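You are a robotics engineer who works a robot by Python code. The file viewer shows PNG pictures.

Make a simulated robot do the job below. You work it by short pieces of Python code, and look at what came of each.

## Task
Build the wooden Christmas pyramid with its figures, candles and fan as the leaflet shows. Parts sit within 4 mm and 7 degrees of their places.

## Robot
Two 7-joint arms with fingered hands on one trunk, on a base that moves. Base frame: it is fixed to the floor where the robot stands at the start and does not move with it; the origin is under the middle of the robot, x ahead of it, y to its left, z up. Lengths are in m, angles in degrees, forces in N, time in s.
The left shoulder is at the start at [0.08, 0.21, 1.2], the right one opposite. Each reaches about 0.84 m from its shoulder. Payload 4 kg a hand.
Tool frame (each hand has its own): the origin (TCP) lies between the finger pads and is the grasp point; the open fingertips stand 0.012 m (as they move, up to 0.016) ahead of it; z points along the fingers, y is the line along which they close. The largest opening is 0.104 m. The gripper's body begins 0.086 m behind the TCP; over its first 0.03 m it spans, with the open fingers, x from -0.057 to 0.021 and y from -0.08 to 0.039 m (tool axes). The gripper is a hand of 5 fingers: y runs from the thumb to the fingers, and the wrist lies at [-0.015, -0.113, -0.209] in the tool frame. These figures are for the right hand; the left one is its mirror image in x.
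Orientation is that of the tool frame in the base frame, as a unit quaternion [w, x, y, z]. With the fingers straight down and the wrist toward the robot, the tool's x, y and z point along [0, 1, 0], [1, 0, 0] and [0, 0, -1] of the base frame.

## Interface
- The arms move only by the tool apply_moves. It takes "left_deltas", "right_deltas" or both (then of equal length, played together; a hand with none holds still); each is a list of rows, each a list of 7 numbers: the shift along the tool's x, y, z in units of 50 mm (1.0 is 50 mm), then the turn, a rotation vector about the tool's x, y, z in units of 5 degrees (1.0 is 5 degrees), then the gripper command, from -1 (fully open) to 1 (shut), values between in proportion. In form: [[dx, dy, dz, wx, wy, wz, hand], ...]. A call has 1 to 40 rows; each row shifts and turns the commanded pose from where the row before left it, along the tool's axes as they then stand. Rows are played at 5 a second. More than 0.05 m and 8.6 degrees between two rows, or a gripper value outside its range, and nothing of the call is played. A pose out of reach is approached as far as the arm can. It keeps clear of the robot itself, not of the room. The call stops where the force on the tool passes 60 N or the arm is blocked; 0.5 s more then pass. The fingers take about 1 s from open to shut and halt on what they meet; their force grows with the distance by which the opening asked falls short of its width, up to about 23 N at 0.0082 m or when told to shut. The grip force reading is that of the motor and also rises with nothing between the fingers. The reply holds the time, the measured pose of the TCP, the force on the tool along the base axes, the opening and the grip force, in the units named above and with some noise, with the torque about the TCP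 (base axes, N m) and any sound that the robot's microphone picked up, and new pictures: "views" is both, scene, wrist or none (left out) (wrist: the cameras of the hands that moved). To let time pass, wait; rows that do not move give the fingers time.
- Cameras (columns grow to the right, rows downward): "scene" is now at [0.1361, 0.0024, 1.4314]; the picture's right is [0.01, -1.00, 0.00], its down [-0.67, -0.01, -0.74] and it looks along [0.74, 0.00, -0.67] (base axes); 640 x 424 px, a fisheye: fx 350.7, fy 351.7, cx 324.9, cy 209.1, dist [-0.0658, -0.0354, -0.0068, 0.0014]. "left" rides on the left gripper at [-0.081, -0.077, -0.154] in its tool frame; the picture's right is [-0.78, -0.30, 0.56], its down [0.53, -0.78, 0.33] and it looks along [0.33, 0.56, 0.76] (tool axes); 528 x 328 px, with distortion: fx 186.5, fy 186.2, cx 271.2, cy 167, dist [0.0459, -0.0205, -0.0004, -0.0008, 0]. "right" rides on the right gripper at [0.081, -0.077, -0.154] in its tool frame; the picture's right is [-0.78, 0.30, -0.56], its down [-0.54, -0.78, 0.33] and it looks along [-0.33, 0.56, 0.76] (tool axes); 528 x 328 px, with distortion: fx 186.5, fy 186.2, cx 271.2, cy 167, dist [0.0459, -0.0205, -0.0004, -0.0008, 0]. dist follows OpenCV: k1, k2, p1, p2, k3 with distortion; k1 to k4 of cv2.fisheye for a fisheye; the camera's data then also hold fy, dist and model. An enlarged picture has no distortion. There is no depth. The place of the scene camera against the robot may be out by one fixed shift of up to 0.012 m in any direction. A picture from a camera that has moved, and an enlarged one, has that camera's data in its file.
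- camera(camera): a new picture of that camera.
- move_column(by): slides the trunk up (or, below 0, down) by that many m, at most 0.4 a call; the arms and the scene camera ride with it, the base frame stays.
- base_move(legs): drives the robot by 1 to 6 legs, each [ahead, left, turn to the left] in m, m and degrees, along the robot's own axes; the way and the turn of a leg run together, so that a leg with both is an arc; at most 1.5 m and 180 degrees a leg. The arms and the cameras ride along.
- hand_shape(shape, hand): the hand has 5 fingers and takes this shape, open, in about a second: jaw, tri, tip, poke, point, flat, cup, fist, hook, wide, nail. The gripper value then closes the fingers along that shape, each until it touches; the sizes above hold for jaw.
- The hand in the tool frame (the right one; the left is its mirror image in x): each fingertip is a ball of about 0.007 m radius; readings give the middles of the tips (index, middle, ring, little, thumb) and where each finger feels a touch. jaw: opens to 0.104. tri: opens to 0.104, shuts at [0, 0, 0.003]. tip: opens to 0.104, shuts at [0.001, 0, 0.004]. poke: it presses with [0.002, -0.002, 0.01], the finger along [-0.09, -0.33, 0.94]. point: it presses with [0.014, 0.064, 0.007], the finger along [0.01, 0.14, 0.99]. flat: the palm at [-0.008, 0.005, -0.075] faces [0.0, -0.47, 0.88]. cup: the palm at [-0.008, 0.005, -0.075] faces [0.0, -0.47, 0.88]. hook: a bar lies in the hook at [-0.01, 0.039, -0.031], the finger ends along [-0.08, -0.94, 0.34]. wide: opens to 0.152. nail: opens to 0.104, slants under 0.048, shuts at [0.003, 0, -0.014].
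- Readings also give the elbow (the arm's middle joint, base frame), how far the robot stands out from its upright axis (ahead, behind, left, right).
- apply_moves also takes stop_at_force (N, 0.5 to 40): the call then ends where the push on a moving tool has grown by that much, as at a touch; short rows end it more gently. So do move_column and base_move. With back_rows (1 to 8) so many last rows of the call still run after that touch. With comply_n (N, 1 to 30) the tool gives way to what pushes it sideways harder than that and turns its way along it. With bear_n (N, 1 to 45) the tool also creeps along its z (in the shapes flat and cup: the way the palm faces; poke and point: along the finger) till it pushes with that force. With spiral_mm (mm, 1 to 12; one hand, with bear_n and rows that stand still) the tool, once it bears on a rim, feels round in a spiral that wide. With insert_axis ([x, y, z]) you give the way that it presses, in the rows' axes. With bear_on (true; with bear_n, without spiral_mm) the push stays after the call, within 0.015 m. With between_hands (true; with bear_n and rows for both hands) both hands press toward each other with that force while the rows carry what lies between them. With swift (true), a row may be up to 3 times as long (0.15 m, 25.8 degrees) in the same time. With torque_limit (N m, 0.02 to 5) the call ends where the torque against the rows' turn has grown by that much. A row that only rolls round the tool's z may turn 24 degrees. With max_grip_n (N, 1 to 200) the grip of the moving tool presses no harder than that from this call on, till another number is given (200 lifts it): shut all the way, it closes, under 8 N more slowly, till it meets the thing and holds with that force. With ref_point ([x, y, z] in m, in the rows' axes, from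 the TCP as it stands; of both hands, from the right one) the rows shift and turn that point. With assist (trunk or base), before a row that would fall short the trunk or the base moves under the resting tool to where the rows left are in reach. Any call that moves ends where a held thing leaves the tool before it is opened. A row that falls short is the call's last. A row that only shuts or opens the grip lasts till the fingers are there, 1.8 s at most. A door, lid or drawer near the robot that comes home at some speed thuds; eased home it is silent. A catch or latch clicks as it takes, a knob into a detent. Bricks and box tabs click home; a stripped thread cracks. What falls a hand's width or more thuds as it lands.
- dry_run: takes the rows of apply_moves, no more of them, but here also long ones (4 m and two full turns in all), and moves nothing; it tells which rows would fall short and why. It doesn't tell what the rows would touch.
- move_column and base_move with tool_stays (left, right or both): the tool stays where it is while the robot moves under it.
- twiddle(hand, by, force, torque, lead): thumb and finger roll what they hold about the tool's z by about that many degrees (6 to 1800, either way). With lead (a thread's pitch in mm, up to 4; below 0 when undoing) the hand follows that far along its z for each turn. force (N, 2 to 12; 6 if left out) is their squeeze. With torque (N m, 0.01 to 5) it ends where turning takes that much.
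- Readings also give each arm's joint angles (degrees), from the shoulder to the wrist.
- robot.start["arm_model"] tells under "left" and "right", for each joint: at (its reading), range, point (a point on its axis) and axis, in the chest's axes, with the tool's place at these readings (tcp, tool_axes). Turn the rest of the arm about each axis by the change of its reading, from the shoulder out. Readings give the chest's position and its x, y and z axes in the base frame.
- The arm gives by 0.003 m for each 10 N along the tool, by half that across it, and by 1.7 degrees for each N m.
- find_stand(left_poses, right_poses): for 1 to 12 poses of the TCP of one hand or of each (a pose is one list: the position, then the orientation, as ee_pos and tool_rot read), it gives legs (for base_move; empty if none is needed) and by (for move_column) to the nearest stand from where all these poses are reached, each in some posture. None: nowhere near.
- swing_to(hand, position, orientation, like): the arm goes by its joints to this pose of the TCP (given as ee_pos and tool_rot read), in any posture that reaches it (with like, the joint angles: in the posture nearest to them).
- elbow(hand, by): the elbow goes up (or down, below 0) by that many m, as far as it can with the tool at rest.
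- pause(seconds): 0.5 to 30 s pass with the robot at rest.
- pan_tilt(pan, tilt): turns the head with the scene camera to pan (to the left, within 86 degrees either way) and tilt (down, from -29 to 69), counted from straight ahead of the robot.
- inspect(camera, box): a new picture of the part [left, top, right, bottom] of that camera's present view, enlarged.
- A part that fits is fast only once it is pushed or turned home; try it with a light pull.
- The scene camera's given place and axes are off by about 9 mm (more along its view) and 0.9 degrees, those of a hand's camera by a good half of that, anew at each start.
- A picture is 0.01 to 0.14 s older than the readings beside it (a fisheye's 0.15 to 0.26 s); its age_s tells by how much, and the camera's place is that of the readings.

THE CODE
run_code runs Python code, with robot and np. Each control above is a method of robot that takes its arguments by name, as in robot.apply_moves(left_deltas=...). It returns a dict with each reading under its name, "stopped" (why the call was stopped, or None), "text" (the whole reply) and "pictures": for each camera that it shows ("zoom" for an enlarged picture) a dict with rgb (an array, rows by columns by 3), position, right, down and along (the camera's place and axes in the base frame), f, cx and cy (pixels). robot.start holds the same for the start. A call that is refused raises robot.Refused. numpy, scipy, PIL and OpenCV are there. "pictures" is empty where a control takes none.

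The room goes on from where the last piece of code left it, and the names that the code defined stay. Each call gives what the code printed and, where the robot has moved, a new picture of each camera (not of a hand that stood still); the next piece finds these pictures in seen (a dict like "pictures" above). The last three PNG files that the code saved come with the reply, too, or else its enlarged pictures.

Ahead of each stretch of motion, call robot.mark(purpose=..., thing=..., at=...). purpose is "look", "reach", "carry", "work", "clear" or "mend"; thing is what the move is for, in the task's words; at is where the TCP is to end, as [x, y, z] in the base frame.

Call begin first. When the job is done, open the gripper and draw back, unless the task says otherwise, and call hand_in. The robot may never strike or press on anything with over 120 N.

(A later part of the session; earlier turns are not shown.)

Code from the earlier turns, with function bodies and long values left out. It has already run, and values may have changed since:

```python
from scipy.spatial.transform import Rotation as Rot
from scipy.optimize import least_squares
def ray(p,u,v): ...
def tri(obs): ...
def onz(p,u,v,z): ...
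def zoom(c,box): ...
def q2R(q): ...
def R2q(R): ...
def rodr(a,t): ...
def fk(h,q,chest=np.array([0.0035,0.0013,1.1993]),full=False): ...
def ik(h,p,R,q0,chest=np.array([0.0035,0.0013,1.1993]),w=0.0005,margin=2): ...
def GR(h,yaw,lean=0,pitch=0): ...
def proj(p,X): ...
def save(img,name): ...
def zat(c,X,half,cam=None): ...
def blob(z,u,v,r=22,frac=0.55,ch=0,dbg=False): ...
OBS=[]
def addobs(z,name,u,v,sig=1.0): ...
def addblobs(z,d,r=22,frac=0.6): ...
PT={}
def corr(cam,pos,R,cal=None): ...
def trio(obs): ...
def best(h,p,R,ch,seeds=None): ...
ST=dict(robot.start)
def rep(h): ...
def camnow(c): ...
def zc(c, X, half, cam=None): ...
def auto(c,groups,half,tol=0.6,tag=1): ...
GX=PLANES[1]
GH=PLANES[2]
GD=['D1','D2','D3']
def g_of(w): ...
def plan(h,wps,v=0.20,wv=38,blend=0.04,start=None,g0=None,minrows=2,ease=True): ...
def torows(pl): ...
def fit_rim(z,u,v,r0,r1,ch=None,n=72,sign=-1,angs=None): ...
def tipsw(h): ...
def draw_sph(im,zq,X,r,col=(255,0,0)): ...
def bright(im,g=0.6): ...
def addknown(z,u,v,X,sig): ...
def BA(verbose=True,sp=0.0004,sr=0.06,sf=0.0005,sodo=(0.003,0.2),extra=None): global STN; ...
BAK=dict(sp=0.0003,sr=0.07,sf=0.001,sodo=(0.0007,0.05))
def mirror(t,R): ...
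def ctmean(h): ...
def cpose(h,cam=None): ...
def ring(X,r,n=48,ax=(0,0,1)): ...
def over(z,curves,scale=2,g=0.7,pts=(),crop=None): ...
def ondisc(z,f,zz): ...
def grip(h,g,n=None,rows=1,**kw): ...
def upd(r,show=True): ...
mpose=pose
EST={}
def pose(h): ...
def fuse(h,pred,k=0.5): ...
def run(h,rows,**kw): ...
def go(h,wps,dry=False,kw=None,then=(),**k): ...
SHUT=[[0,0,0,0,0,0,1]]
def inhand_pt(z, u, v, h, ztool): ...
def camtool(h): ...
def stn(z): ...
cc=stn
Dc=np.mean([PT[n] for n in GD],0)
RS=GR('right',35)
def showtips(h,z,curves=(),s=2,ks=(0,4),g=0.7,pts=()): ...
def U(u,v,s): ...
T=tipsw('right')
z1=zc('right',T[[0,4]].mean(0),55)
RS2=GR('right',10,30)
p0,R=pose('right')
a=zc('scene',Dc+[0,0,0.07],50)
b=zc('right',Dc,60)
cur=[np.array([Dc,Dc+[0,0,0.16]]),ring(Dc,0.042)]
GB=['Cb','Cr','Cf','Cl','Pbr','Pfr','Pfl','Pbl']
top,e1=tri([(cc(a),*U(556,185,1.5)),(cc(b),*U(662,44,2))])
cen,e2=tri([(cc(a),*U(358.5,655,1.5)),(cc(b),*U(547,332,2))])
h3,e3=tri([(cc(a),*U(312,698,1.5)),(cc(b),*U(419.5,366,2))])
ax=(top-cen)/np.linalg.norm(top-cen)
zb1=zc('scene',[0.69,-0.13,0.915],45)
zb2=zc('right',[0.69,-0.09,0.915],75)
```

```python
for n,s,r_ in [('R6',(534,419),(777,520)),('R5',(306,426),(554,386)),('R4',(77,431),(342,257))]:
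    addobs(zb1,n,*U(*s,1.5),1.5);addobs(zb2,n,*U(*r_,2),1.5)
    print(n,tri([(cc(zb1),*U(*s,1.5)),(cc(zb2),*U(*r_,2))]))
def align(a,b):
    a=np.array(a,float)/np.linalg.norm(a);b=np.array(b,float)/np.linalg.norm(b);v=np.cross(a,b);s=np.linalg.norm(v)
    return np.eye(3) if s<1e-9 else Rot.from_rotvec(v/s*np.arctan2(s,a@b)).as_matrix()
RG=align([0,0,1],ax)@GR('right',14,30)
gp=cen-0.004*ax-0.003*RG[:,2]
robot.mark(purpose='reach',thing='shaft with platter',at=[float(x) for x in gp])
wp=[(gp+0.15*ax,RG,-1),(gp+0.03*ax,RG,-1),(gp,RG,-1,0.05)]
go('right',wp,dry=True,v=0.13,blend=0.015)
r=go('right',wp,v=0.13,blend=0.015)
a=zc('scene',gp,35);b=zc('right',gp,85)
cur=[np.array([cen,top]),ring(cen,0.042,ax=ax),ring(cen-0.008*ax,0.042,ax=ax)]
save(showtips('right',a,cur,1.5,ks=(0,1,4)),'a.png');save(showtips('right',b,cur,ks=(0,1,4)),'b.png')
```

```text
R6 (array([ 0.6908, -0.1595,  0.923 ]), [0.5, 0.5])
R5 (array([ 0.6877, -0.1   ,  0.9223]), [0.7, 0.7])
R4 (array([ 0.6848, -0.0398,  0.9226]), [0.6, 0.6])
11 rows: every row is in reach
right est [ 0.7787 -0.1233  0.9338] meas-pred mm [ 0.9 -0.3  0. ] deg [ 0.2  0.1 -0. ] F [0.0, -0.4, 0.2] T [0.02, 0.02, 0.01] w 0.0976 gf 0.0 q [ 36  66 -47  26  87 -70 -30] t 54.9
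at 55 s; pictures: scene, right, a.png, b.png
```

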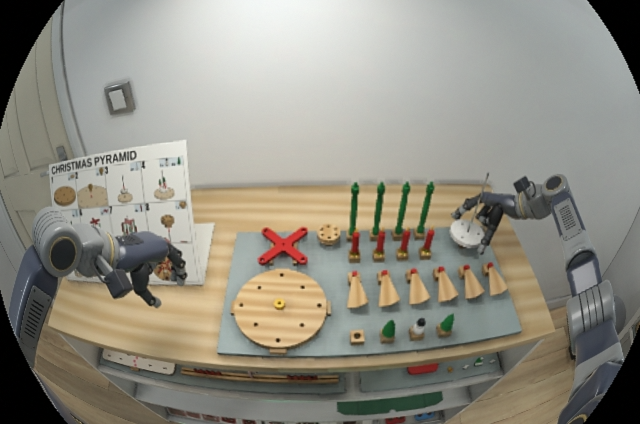

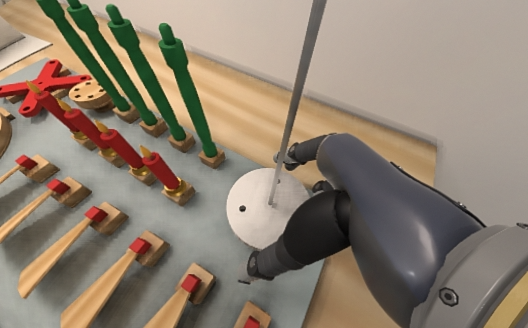

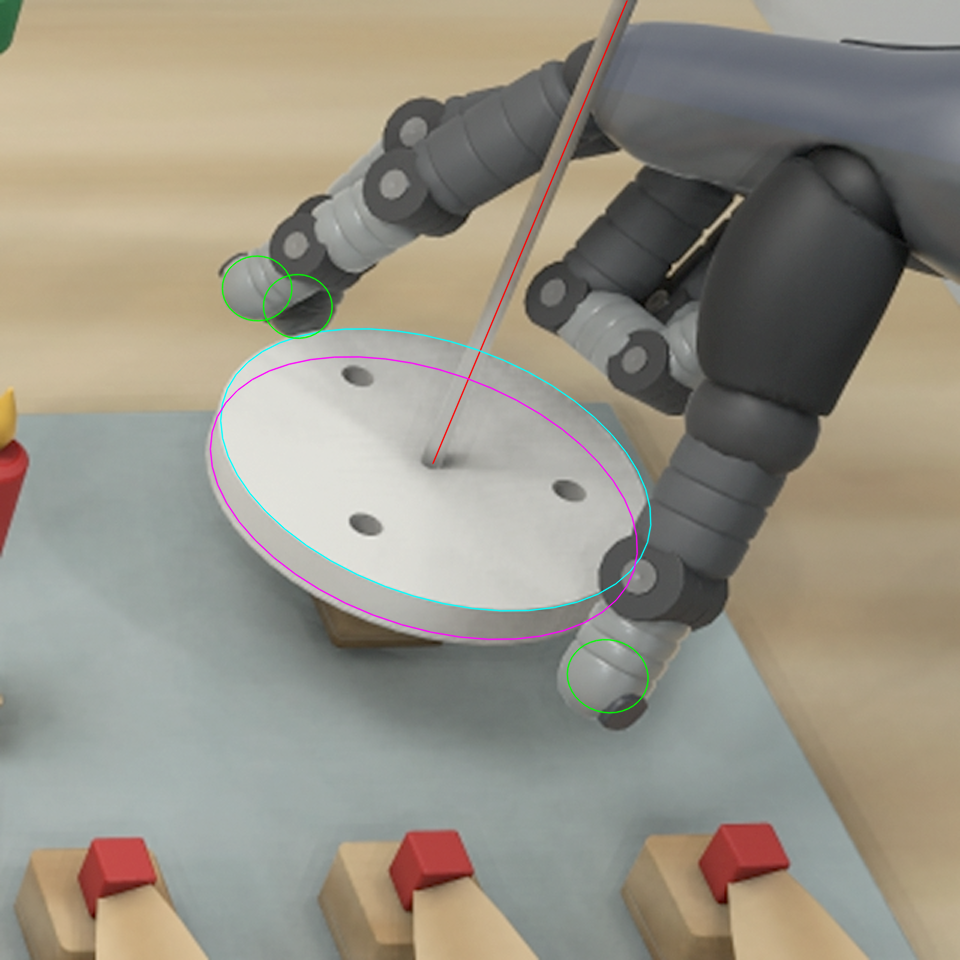

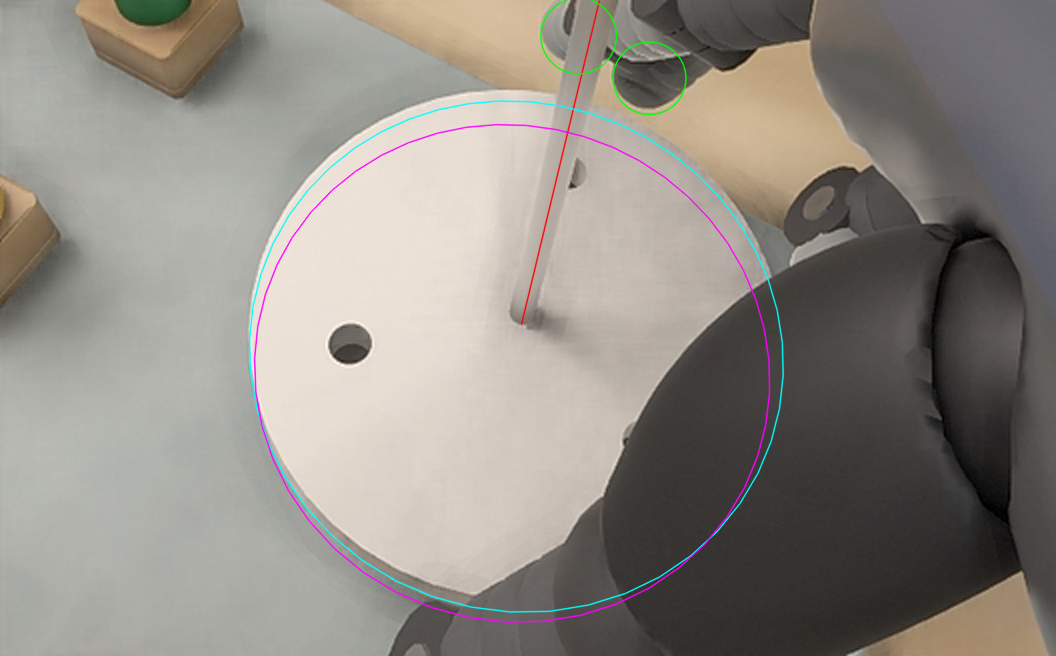

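```python
r=run('right',SHUT,max_grip_n=10)
a=zc('scene',gp+[0,0,0.06],50);b=zc('right',gp,85)
save(showtips('right',a,cur,1.5,ks=(0,1,4)),'a.png');save(showtips('right',b,cur,ks=(0,1,4)),'b.png')
```

```text
>> left_mean force: [0.02, -0.26, 0.1]
  >> right_mean force: [-0.36, 0.09, 0.12]
right est [ 0.7789 -0.1234  0.9339] meas-pred mm [ 0.5 -0.2  0.2] deg [ 0. -0. -0.] F [1.0, -0.1, -0.3] T [0.01, -0.01, 0.0] w 0.0854 gf 6.2 q [ 36  66 -47  26  87 -70 -30] t 58.6
  touch [None, [-0.008, 0.0411, 0.0045], None, None, [-0.0011, -0.0422, 0.0009]] tips [[0.0081, 0.0561, 0.0038], [-0.009, 0.047, 0.0034], [0.0002, -0.049, 0.0022]]
at 59 s; pictures: scene, right, a.png, b.png
```

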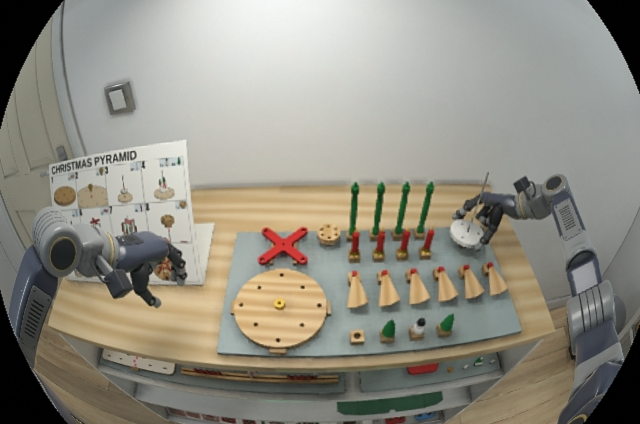

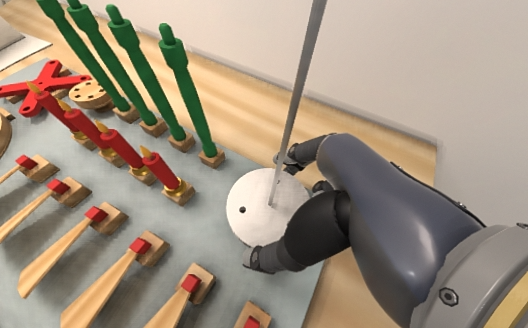

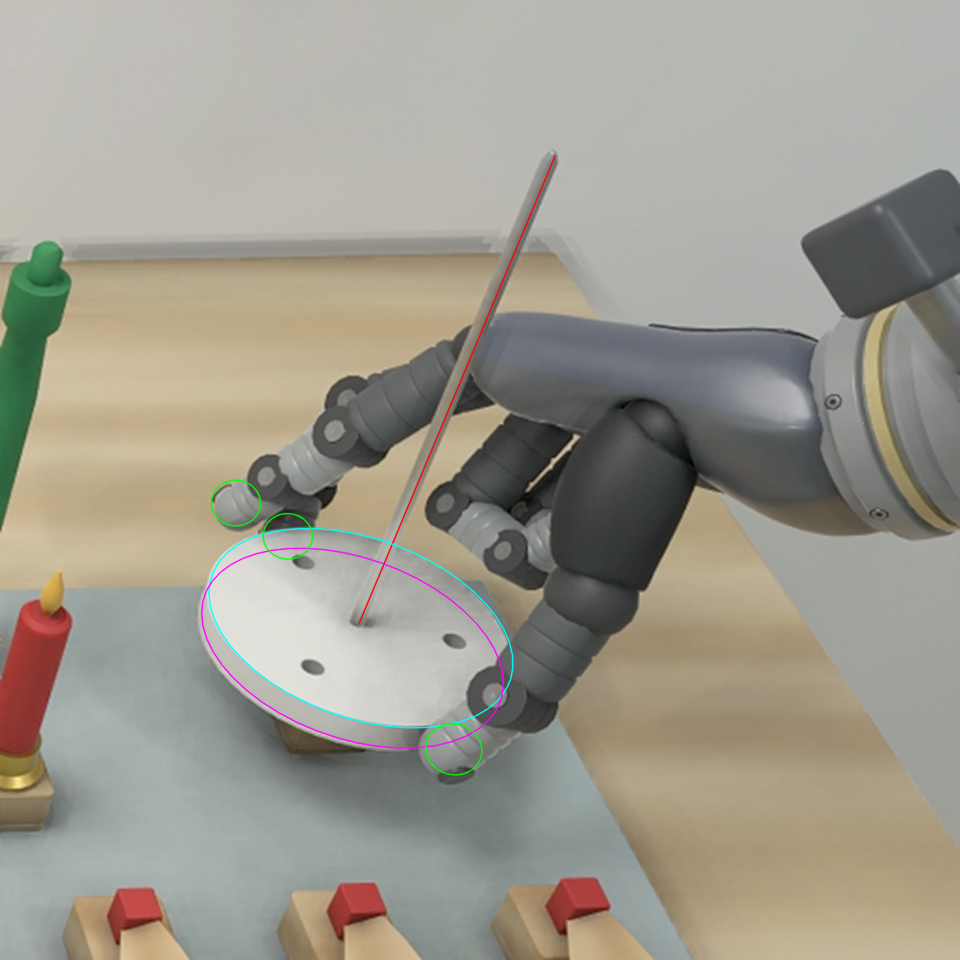

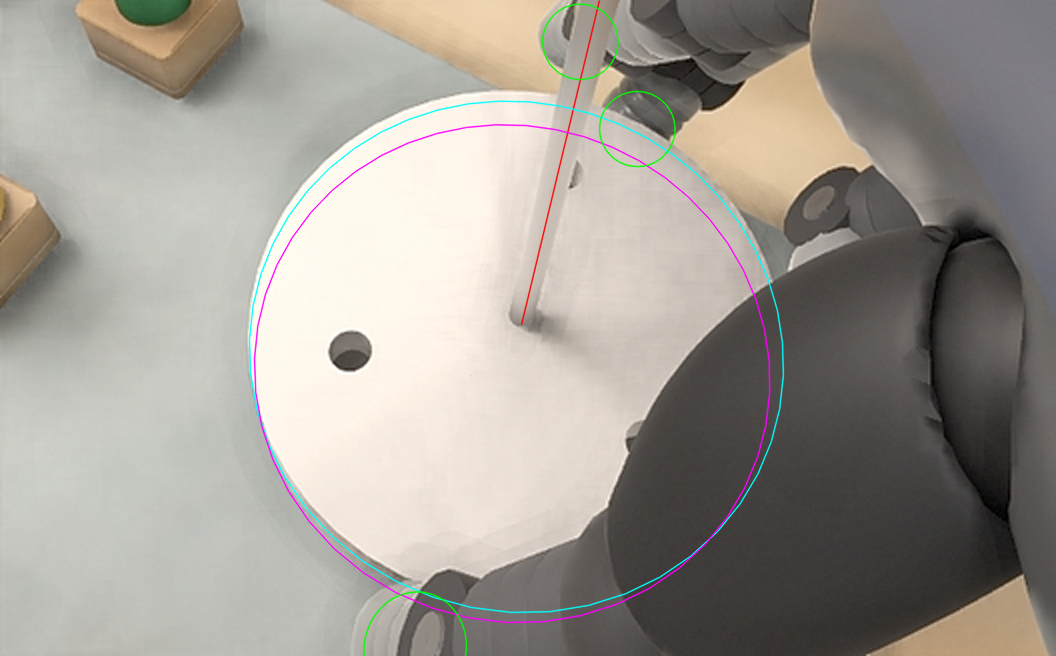

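```python
r=run('right',SHUT,max_grip_n=18)
a=zc('scene',gp+[0,0,0.06],50);b=zc('right',gp,85)
save(showtips('right',a,cur,1.5,ks=(0,1,4)),'a.png');save(showtips('right',b,cur,ks=(0,1,4)),'b.png')
```

```text
>> left_mean force: [0.21, 0.38, -0.16]
  >> right_mean force: [-2.75, -0.26, 0.32]
right est [ 0.7783 -0.1232  0.9339] meas-pred mm [-1.5  0.3 -0.1] deg [-0. -0.  0.] F [-3.5, -0.8, -0.1] T [-0.01, -0.01, 0.0] w 0.0822 gf 17.7 q [ 36  66 -47  26  87 -70 -30] t 59.3
  touch [[0.0075, 0.0432, 0.0039], [-0.0086, 0.0415, 0.004], None, None, [-0.0003, -0.0393, 0.0013]] tips [[0.0094, 0.0484, 0.0057], [-0.009, 0.047, 0.0034], [0.0009, -0.0439, 0.0026]]
at 59 s; pictures: scene, right, a.png, b.png
```

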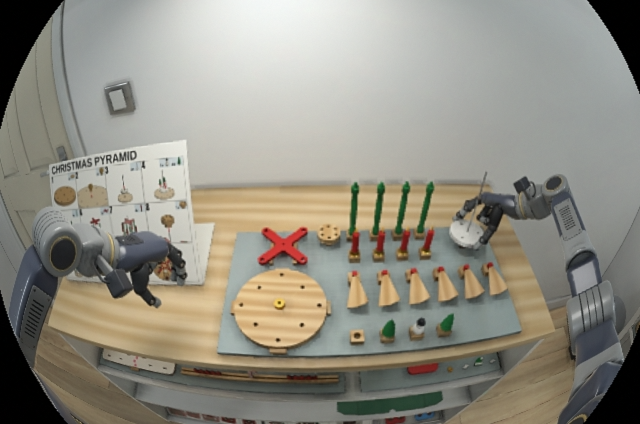

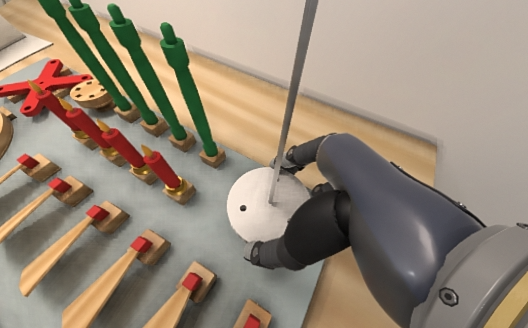

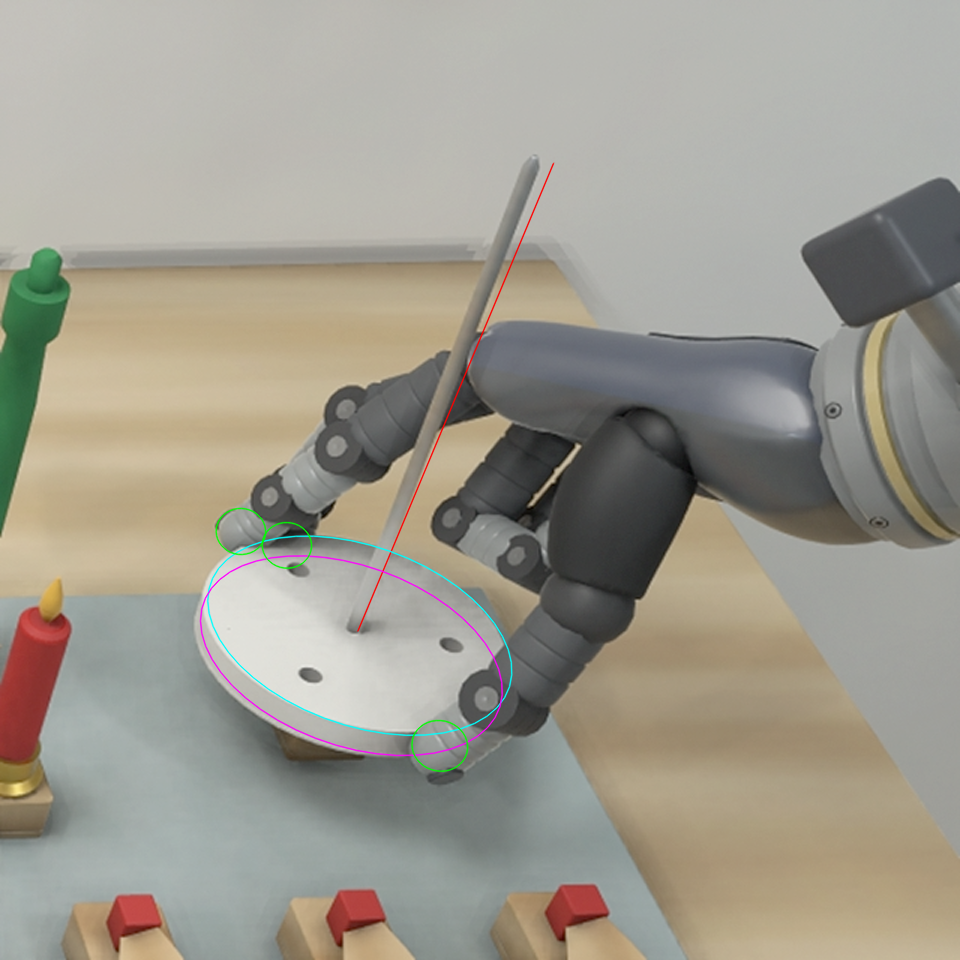

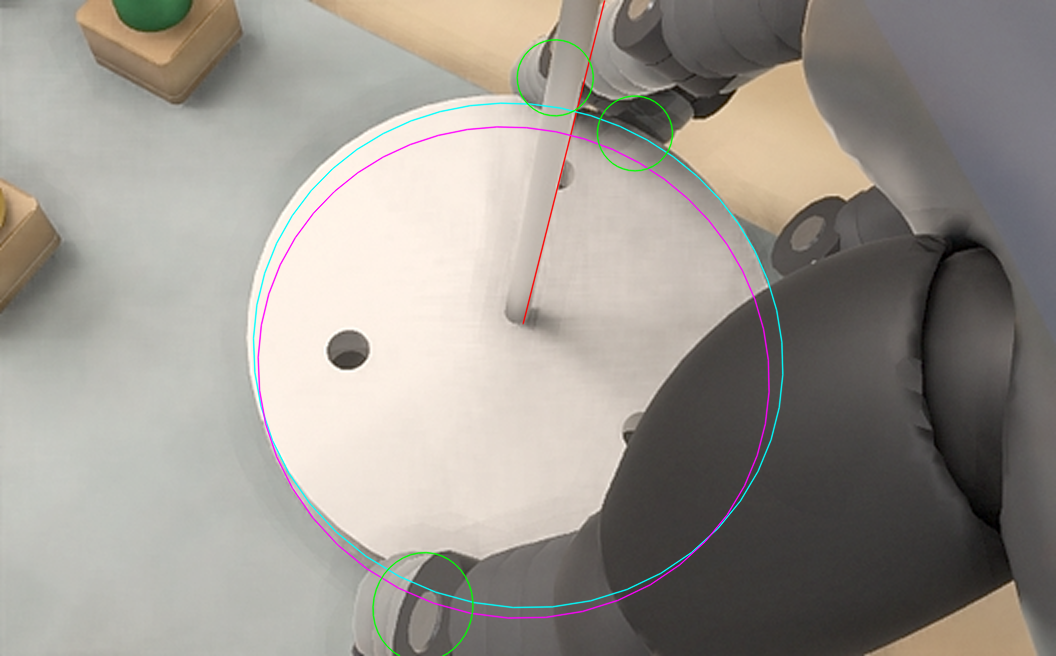

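```python
robot.mark(purpose='carry',thing='shaft with platter',at=[0.604,0.282,0.932])
EST['right']=mpose('right');p0,R=pose('right')
r=go('right',[(p0+[-0.0012,0,0.005],None,1,0.02),(p0+[0.0,0,0.025],None,1,0.035),(p0+[0,0,0.045],None,1,0.06)],blend=0)
p,R=pose('right')
a=zc('scene',p+[0,0,0.065],54);b=zc('right',p,85)
save(over(a,[],scale=1.5),'a.png');save(over(b,[]),'b.png')
```

```text
right est [ 0.7778 -0.1229  0.9791] meas-pred mm [0.9 0.4 0.5] deg [ 0.  0. -0.] F [0.4, -0.5, -0.6] T [0.02, 0.0, 0.02] w 0.0785 gf 17.7 q [ 38  69 -49  32  87 -73 -23] t 61.2
  touch [[0.0059, 0.0444, 0.0054], [-0.0092, 0.0439, 0.0037], None, None, [-0.0003, -0.038, 0.0006]] tips [[0.0083, 0.05, 0.006], [-0.0106, 0.0484, 0.0038], [0.0007, -0.0418, 0.0028]]
at 61 s; pictures: scene, right, a.png, b.png
```

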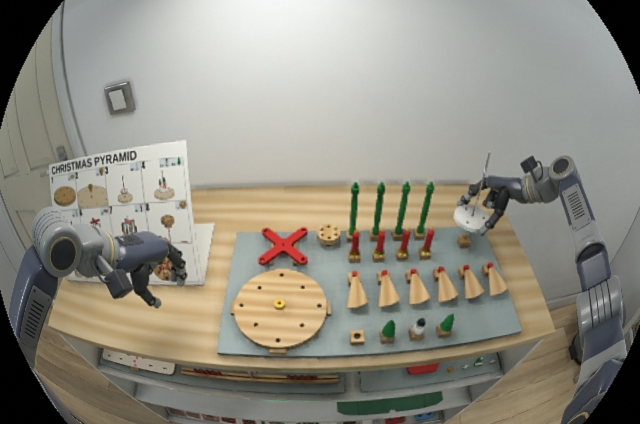

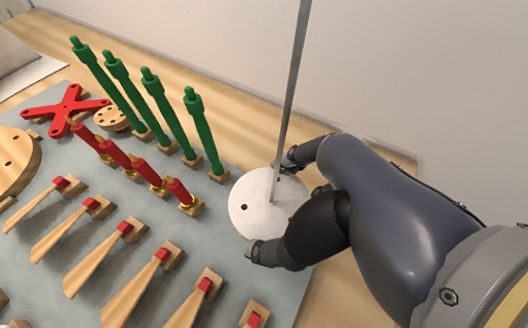

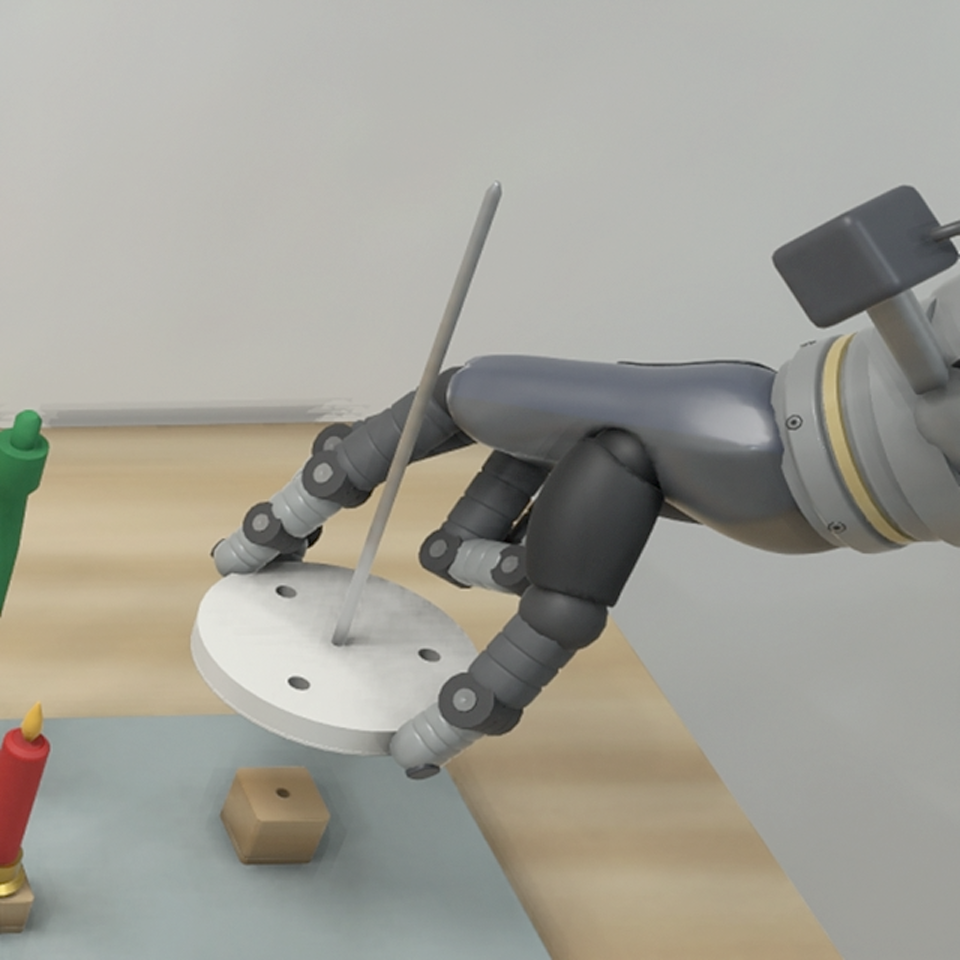

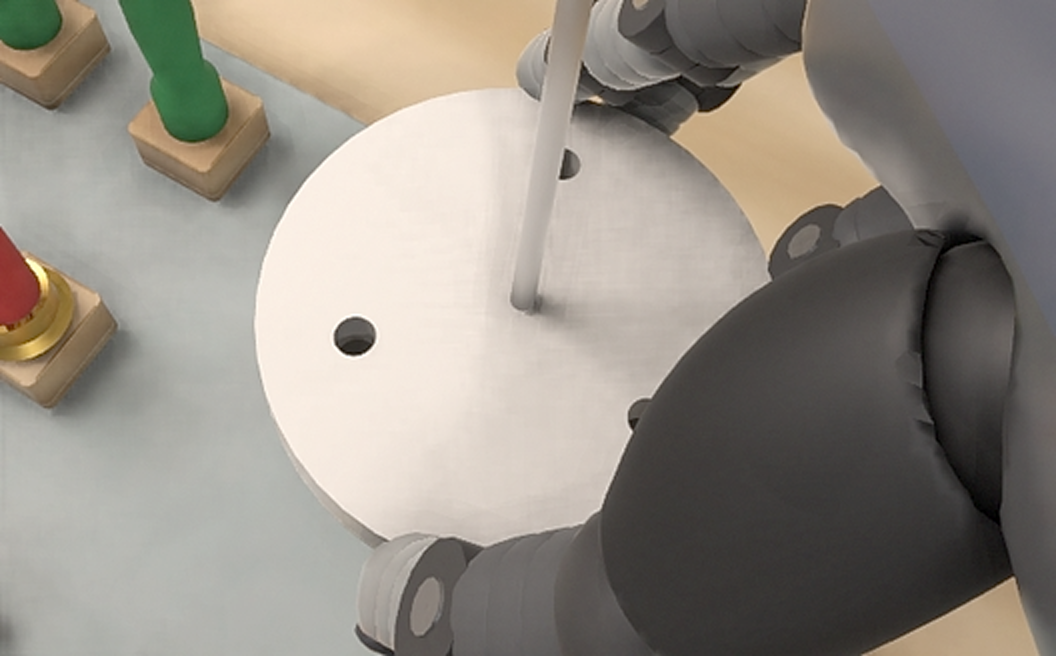

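```python
def fitpose(obs,p0,R0,prior=(0.01,10)):
    # obs: (picture, model point, (u,v), sigma) or (picture, 'axis', (u,v), sigma)
    Z=[cc(o[0]) for o in obs]
    def res(x):
        p=p0+x[:3];R=Rot.from_rotvec(x[3:]).as_matrix()@R0;r=[]
        for z,o in zip(Z,obs):
            if isinstance(o[1],str):
                A,B=proj(z,np.array([p,p+R[:,2]*0.03]));n=np.array([-(B-A)[1],(B-A)[0]]);n/=np.linalg.norm(n);r.append([(np.array(o[2])-A)@n/o[3]])
            else: r.append((proj(z,p+R@np.array(o[1]))[0]-o[2])/o[3])
        r.append(x[:3]/prior[0]);r.append(x[3:]/np.radians(prior[1]));return np.concatenate(r)
    s=least_squares(res,np.zeros(6),x_scale=[1e-3]*3+[1e-2]*3);sd=np.sqrt(np.diag(np.linalg.inv(s.jac.T@s.jac)))
    p=p0+s.x[:3];R=Rot.from_rotvec(s.x[3:]).as_matrix()@R0
    print('fit p',p,'axis deg',np.degrees(R[:2,2]).round(1),'yaw',np.degrees(np.arctan2(R[1,0],R[0,0])).round(1),'sd',(sd[:3]*1e3).round(2),np.degrees(sd[3:]).round(2),'res',np.abs(s.fun[:-6]).max().round(1))
    return p,R
Rz=lambda a:Rot.from_euler('z',a,degrees=True).as_matrix()
HP=[0.027*np.array([np.cos(t),np.sin(t),0]) for t in np.radians([0,120,240])];TOP=[0,0,0.160]
obs=[(a,HP[0],U(286,591.5,1.5),1),(a,HP[1],U(298.5,683,1.5),1),(a,HP[2],U(429,654.5,1.5),1),(a,TOP,U(496,184,1.5),1.5),(b,HP[1],U(354.5,336,2),1),(b,HP[0],U(563,164,2),2),(b,'axis',U(572,2,2),1),(b,'axis',U(527,290,2),1)]
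ps,Rs=fitpose(obs,p+[0,0,0.002],Rz(15))
p,R=pose('right');ihp,ihR=R.T@(ps-p),R.T@Rs;print(ihp)
def tool_for(pt,Rt,ihp,ihR):
    R=Rt@ihR.T;return pt-R@ihp,R
hp,hR=tool_for(PT['BR2']+[0,0,0.05],Rz(8),ihp,ihR)
mid=np.array([0.665,-0.075,1.0]);mid2=np.r_[hp[0]+0.01,hp[1]-0.04,1.0]
wp=[(mid,None,1),(mid2,hR,1),(hp,hR,1,0.07)]
go('right',wp,dry=True,v=0.15,blend=0.06)
```

```text
fit p [ 0.7804 -0.1198  0.9811] axis deg [3.4 0.6] yaw 16.6 sd [0.27 0.17 0.33] [0.17 0.29 0.5 ] res 1.0
[ 0.0031  0.0032 -0.0005]
20 rows: every row is in reach
at 61 s; pictures: scene
```

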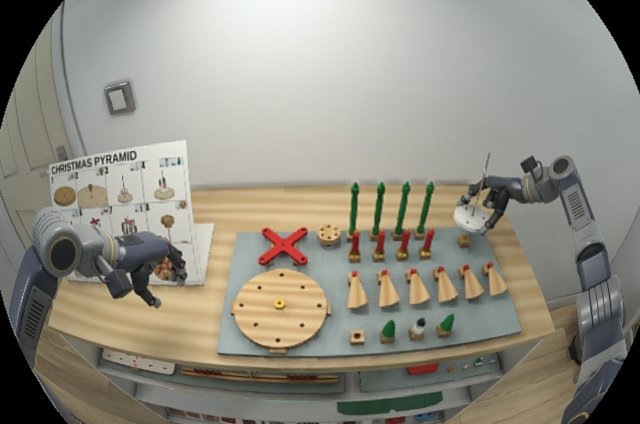

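```python
r=go('right',wp,v=0.15,blend=0.06)
p,R=pose('right');ps,Rs=p+R@ihp,R@ihR
_=auto('right',[['Cl','Pbl','Pfl'],['Cf','Pfl']],50,tol=1.0,tag=9);_=auto('left',[GB],60,tol=1.0,tag=9);_=auto('scene',[GB],45,tag=9)
sd=BA(**BAK)
a=zc('scene',ps+[0,0,0.06],60);b=zc('right',ps,85);c=zc('left',ps+[0,0,-0.01],60)
def shaftc(ps,Rs):return [np.array([ps-0.035*Rs[:,2],ps+0.16*Rs[:,2]]),ring(ps,0.042,ax=Rs[:,2]),ring(PT['BR2'],0.01)]
pts=[ps+Rs@h for h in HP]
save(over(a,shaftc(ps,Rs),scale=1.5,pts=pts),'a.png');save(over(b,shaftc(ps,Rs),pts=pts),'b.png');save(over(c,shaftc(ps,Rs),pts=pts),'c.png')
```

```text
right est [0.6019 0.2781 0.9681] meas-pred mm [ 0.  -0.6 -0.3] deg [-0.   0.1  0.3] F [0.2, -0.4, -0.5] T [-0.01, 0.0, -0.02] w 0.0787 gf 17.7 q [ 20  40 -70  99  23 -64  67] t 66.1
  touch [[0.0063, 0.044, 0.0045], [-0.0084, 0.0438, 0.0037], None, None, [-0.0005, -0.0384, 0.0006]] tips [[0.0083, 0.05, 0.006], [-0.0085, 0.048, 0.004], [0.001, -0.0436, 0.0026]]
right Cl:2.1,-1.0(1.01) Pbl:x
right Cf:4.8,0.7(1.01) Pfl:3.2,-0.3(1.01)
left Cb:x Cf:1.5,-2.6(1.02) Pbr:-3.4,1.8(1.08) Pfr:1.2,-2.2(0.98) Pfl:1.1,-2.0(1.00) Pbl:0.7,-1.4(0.98)
scene Cb:x Cr:-0.7,-0.1(1.00) Cf:-0.4,-0.7(1.01) Cl:-0.2,-0.6(1.00) Pbr:x Pfr:-0.5,-0.3(0.98) Pfl:-0.3,-0.7(1.01) Pbl:x
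scene mm [-2.5 12.8 15. ] deg [ 0.39 -0.56 -0.14] sd [0.9 1.2 1. ] [0.1  0.08 0.05] f% -0.02 rms 0.36
left mm [-3.  -0.6 -1.9] deg [ 0.77  0.29 -0.44] sd [0.5 0.5 0.8] [0.08 0.07 0.05] f% -0.03 rms 0.68
right mm [-1.6 -2.5  2.6] deg [ 0.01 -0.02 -0.7 ] sd [0.5 0.6 0.8] [0.08 0.07 0.06] f% 0.04 rms 0.4
cost 111.1 odo [-0.3  0.3] 0.01 stn rms 0.15 0.038 worst [('Pbr', 'left', 4.9), ('K', 'scene', 2.1), ('K', 'left', 1.3), ('K', 'left', 1.2)]
at 66 s; pictures: scene, right, a.png, b.png, c.png
```

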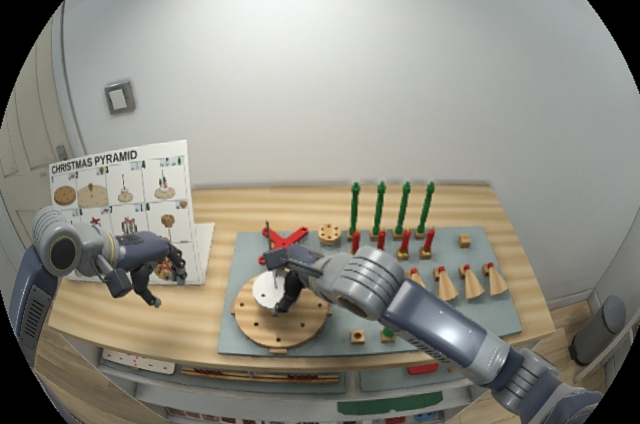

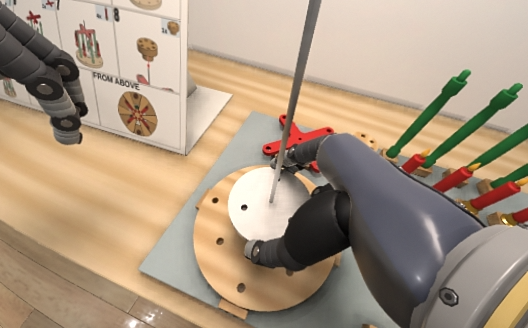

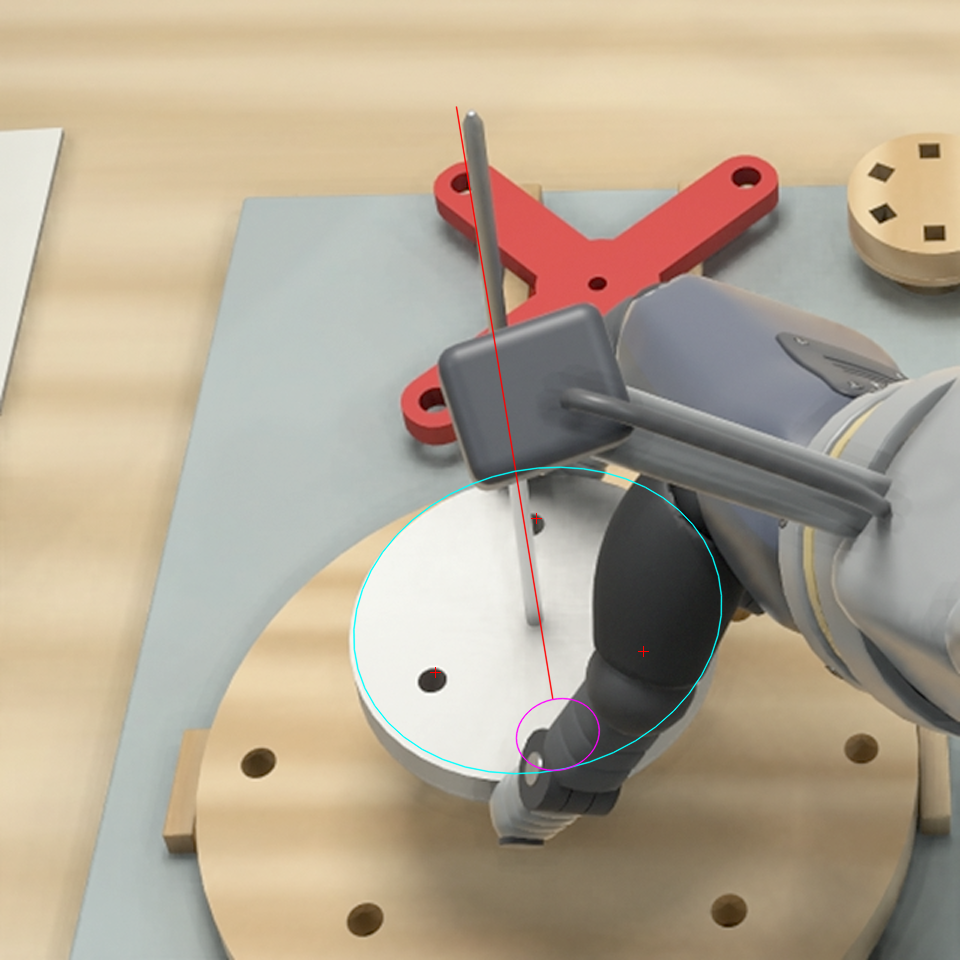

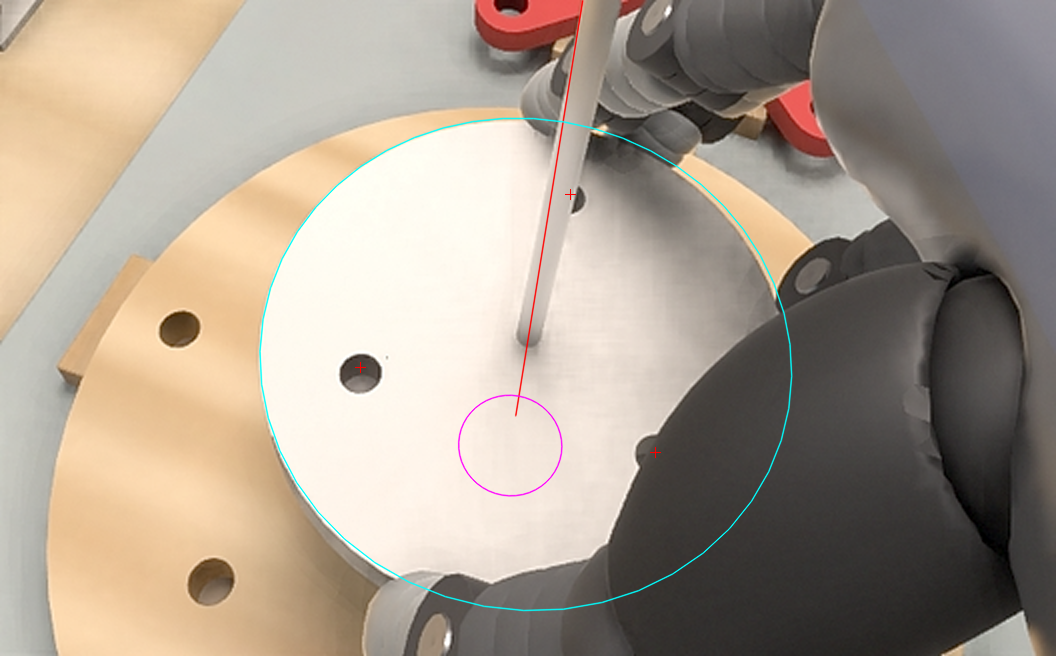

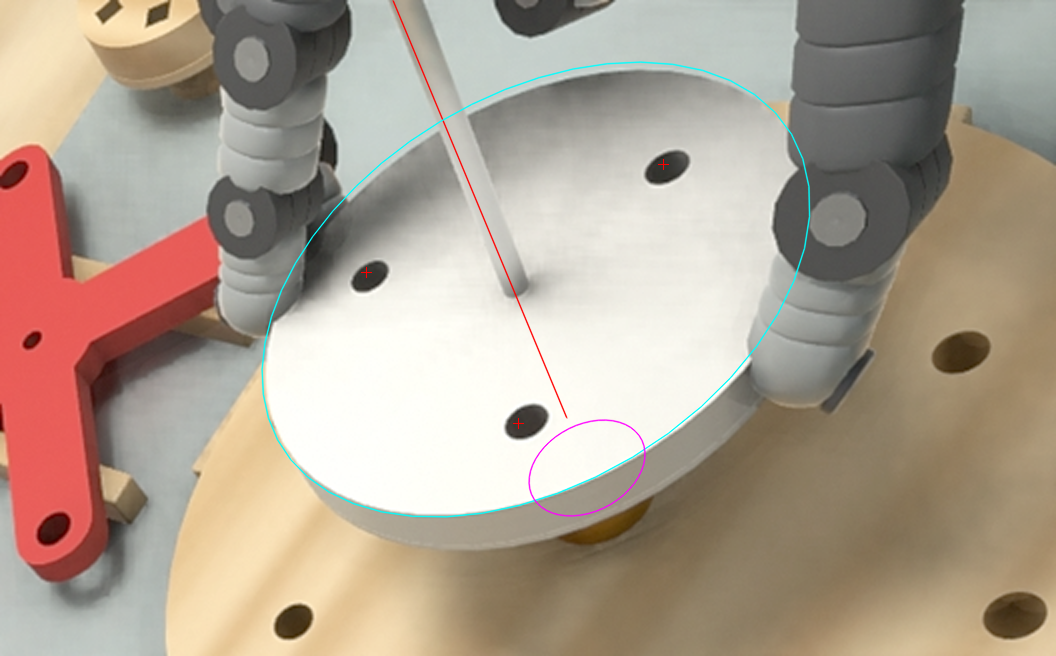

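```python
OBS[:]=[o for o in OBS if not(o.get('st')==9 and o['name']=='Pbr')]
sd=BA(**BAK)
obs=[(a,HP[1],U(432,680,1.5),1),(a,TOP,U(472,115,1.5),1.5),(a,'axis',U(533,610,1.5),1),(b,HP[1],U(360.5,373,2),1),(b,'axis',U(601,2,2),1.5),(b,'axis',U(531,325,2),1),
(c,HP[0],U(370,276,2),1),(c,HP[1],U(526.5,421.5,2),1),(c,HP[2],U(667,167,2),1),(c,'axis',U(408,2,2),1)]
ps,Rs=fitpose(obs,ps,Rs)
p,R=pose('right');ihp,ihR=R.T@(ps-p),R.T@Rs;print(ihp,'tip',ps-0.03*Rs[:,2],'bearing',PT['BR2'])
```

```text
scene mm [-2.4 12.7 15. ] deg [ 0.38 -0.57 -0.14] sd [0.9 1.2 1. ] [0.1  0.08 0.05] f% -0.02 rms 0.35
left mm [-3.  -0.7 -1.9] deg [ 0.75  0.29 -0.45] sd [0.5 0.5 0.8] [0.08 0.07 0.05] f% -0.02 rms 0.4
right mm [-1.6 -2.6  2.6] deg [ 0.   -0.02 -0.7 ] sd [0.5 0.6 0.8] [0.08 0.07 0.06] f% 0.04 rms 0.4
cost 99.2 odo [-0.3  0.3] 0.01 stn rms 0.15 0.038 worst [('K', 'scene', 2.1), ('K', 'left', 1.2), ('K', 'left', 1.2), ('K', 'left', 1.1)]
fit p [0.6039 0.2808 0.97  ] axis deg [-0.2 -1.3] yaw 9.4 sd [0.2  0.13 0.29] [0.14 0.2  0.36] res 2.5
[ 0.0031  0.0023 -0.0001] tip [0.604  0.2815 0.94  ] bearing [0.6048 0.2809 0.9205]
at 66 s; pictures: none, as the robot has not moved
```

```python
print(PT['B0'],np.mean([PT[n] for n in GB],0))
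C0=np.r_[(PT['BR2'][:2]+np.mean([PT[n] for n in GB],0)[:2])/2,PT['BR2'][2]]
Rt=Rz(8)
w1=tool_for(C0+[0,0,0.040],Rt,ihp,ihR);w2=tool_for(C0+[0,0,0.008],Rt,ihp,ihR)
r=go('right',[(w1[0],w1[1],1,0.02),(w2[0],w2[1],1,0.015)],blend=0,kw=dict(stop_at_force=3))
p,R=pose('right');ps,Rs=p+R@ihp,R@ihR;print(ps,ps[2]-C0[2])
a=zc('scene',ps+[0,0,0.06],60);b=zc('right',ps,85);c=zc('left',ps+[0,0,-0.01],60)
pts=[ps+Rs@h for h in HP]
save(over(a,shaftc(ps,Rs),scale=1.5,pts=pts),'a.png');save(over(b,shaftc(ps,Rs),pts=pts),'b.png');save(over(c,shaftc(ps,Rs),pts=pts),'c.png')
```

```text
[0.6052 0.2813 0.9102] [0.6052 0.2812 0.9102]
STOPPED: stopped in row 12 (right hand): the force on the tool changed by as much as was asked; the commanded pose now lies on the row's line, as far along as the tool got
right est [0.6038 0.2778 0.9385] meas-pred mm [ 1.  -0.5 11.7] deg [ 0.  -0.  -0.2] F [0.6, 0.8, -0.5] T [0.03, 0.01, 0.02] w 0.0775 gf 18.1 q [ 19  37 -71  96  18 -62  68] t 69.1
  touch [[0.0069, 0.0442, 0.0053], [-0.0081, 0.0444, 0.0043], None, None, [-0.001, -0.0377, 0.0023]] tips [[0.009, 0.0486, 0.0059], [-0.0085, 0.048, 0.004], [-0.0003, -0.0419, 0.0033]]
[0.606  0.2806 0.9402] 0.019744545260207302
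at 69 s; pictures: scene, right, a.png, b.png, c.png
```

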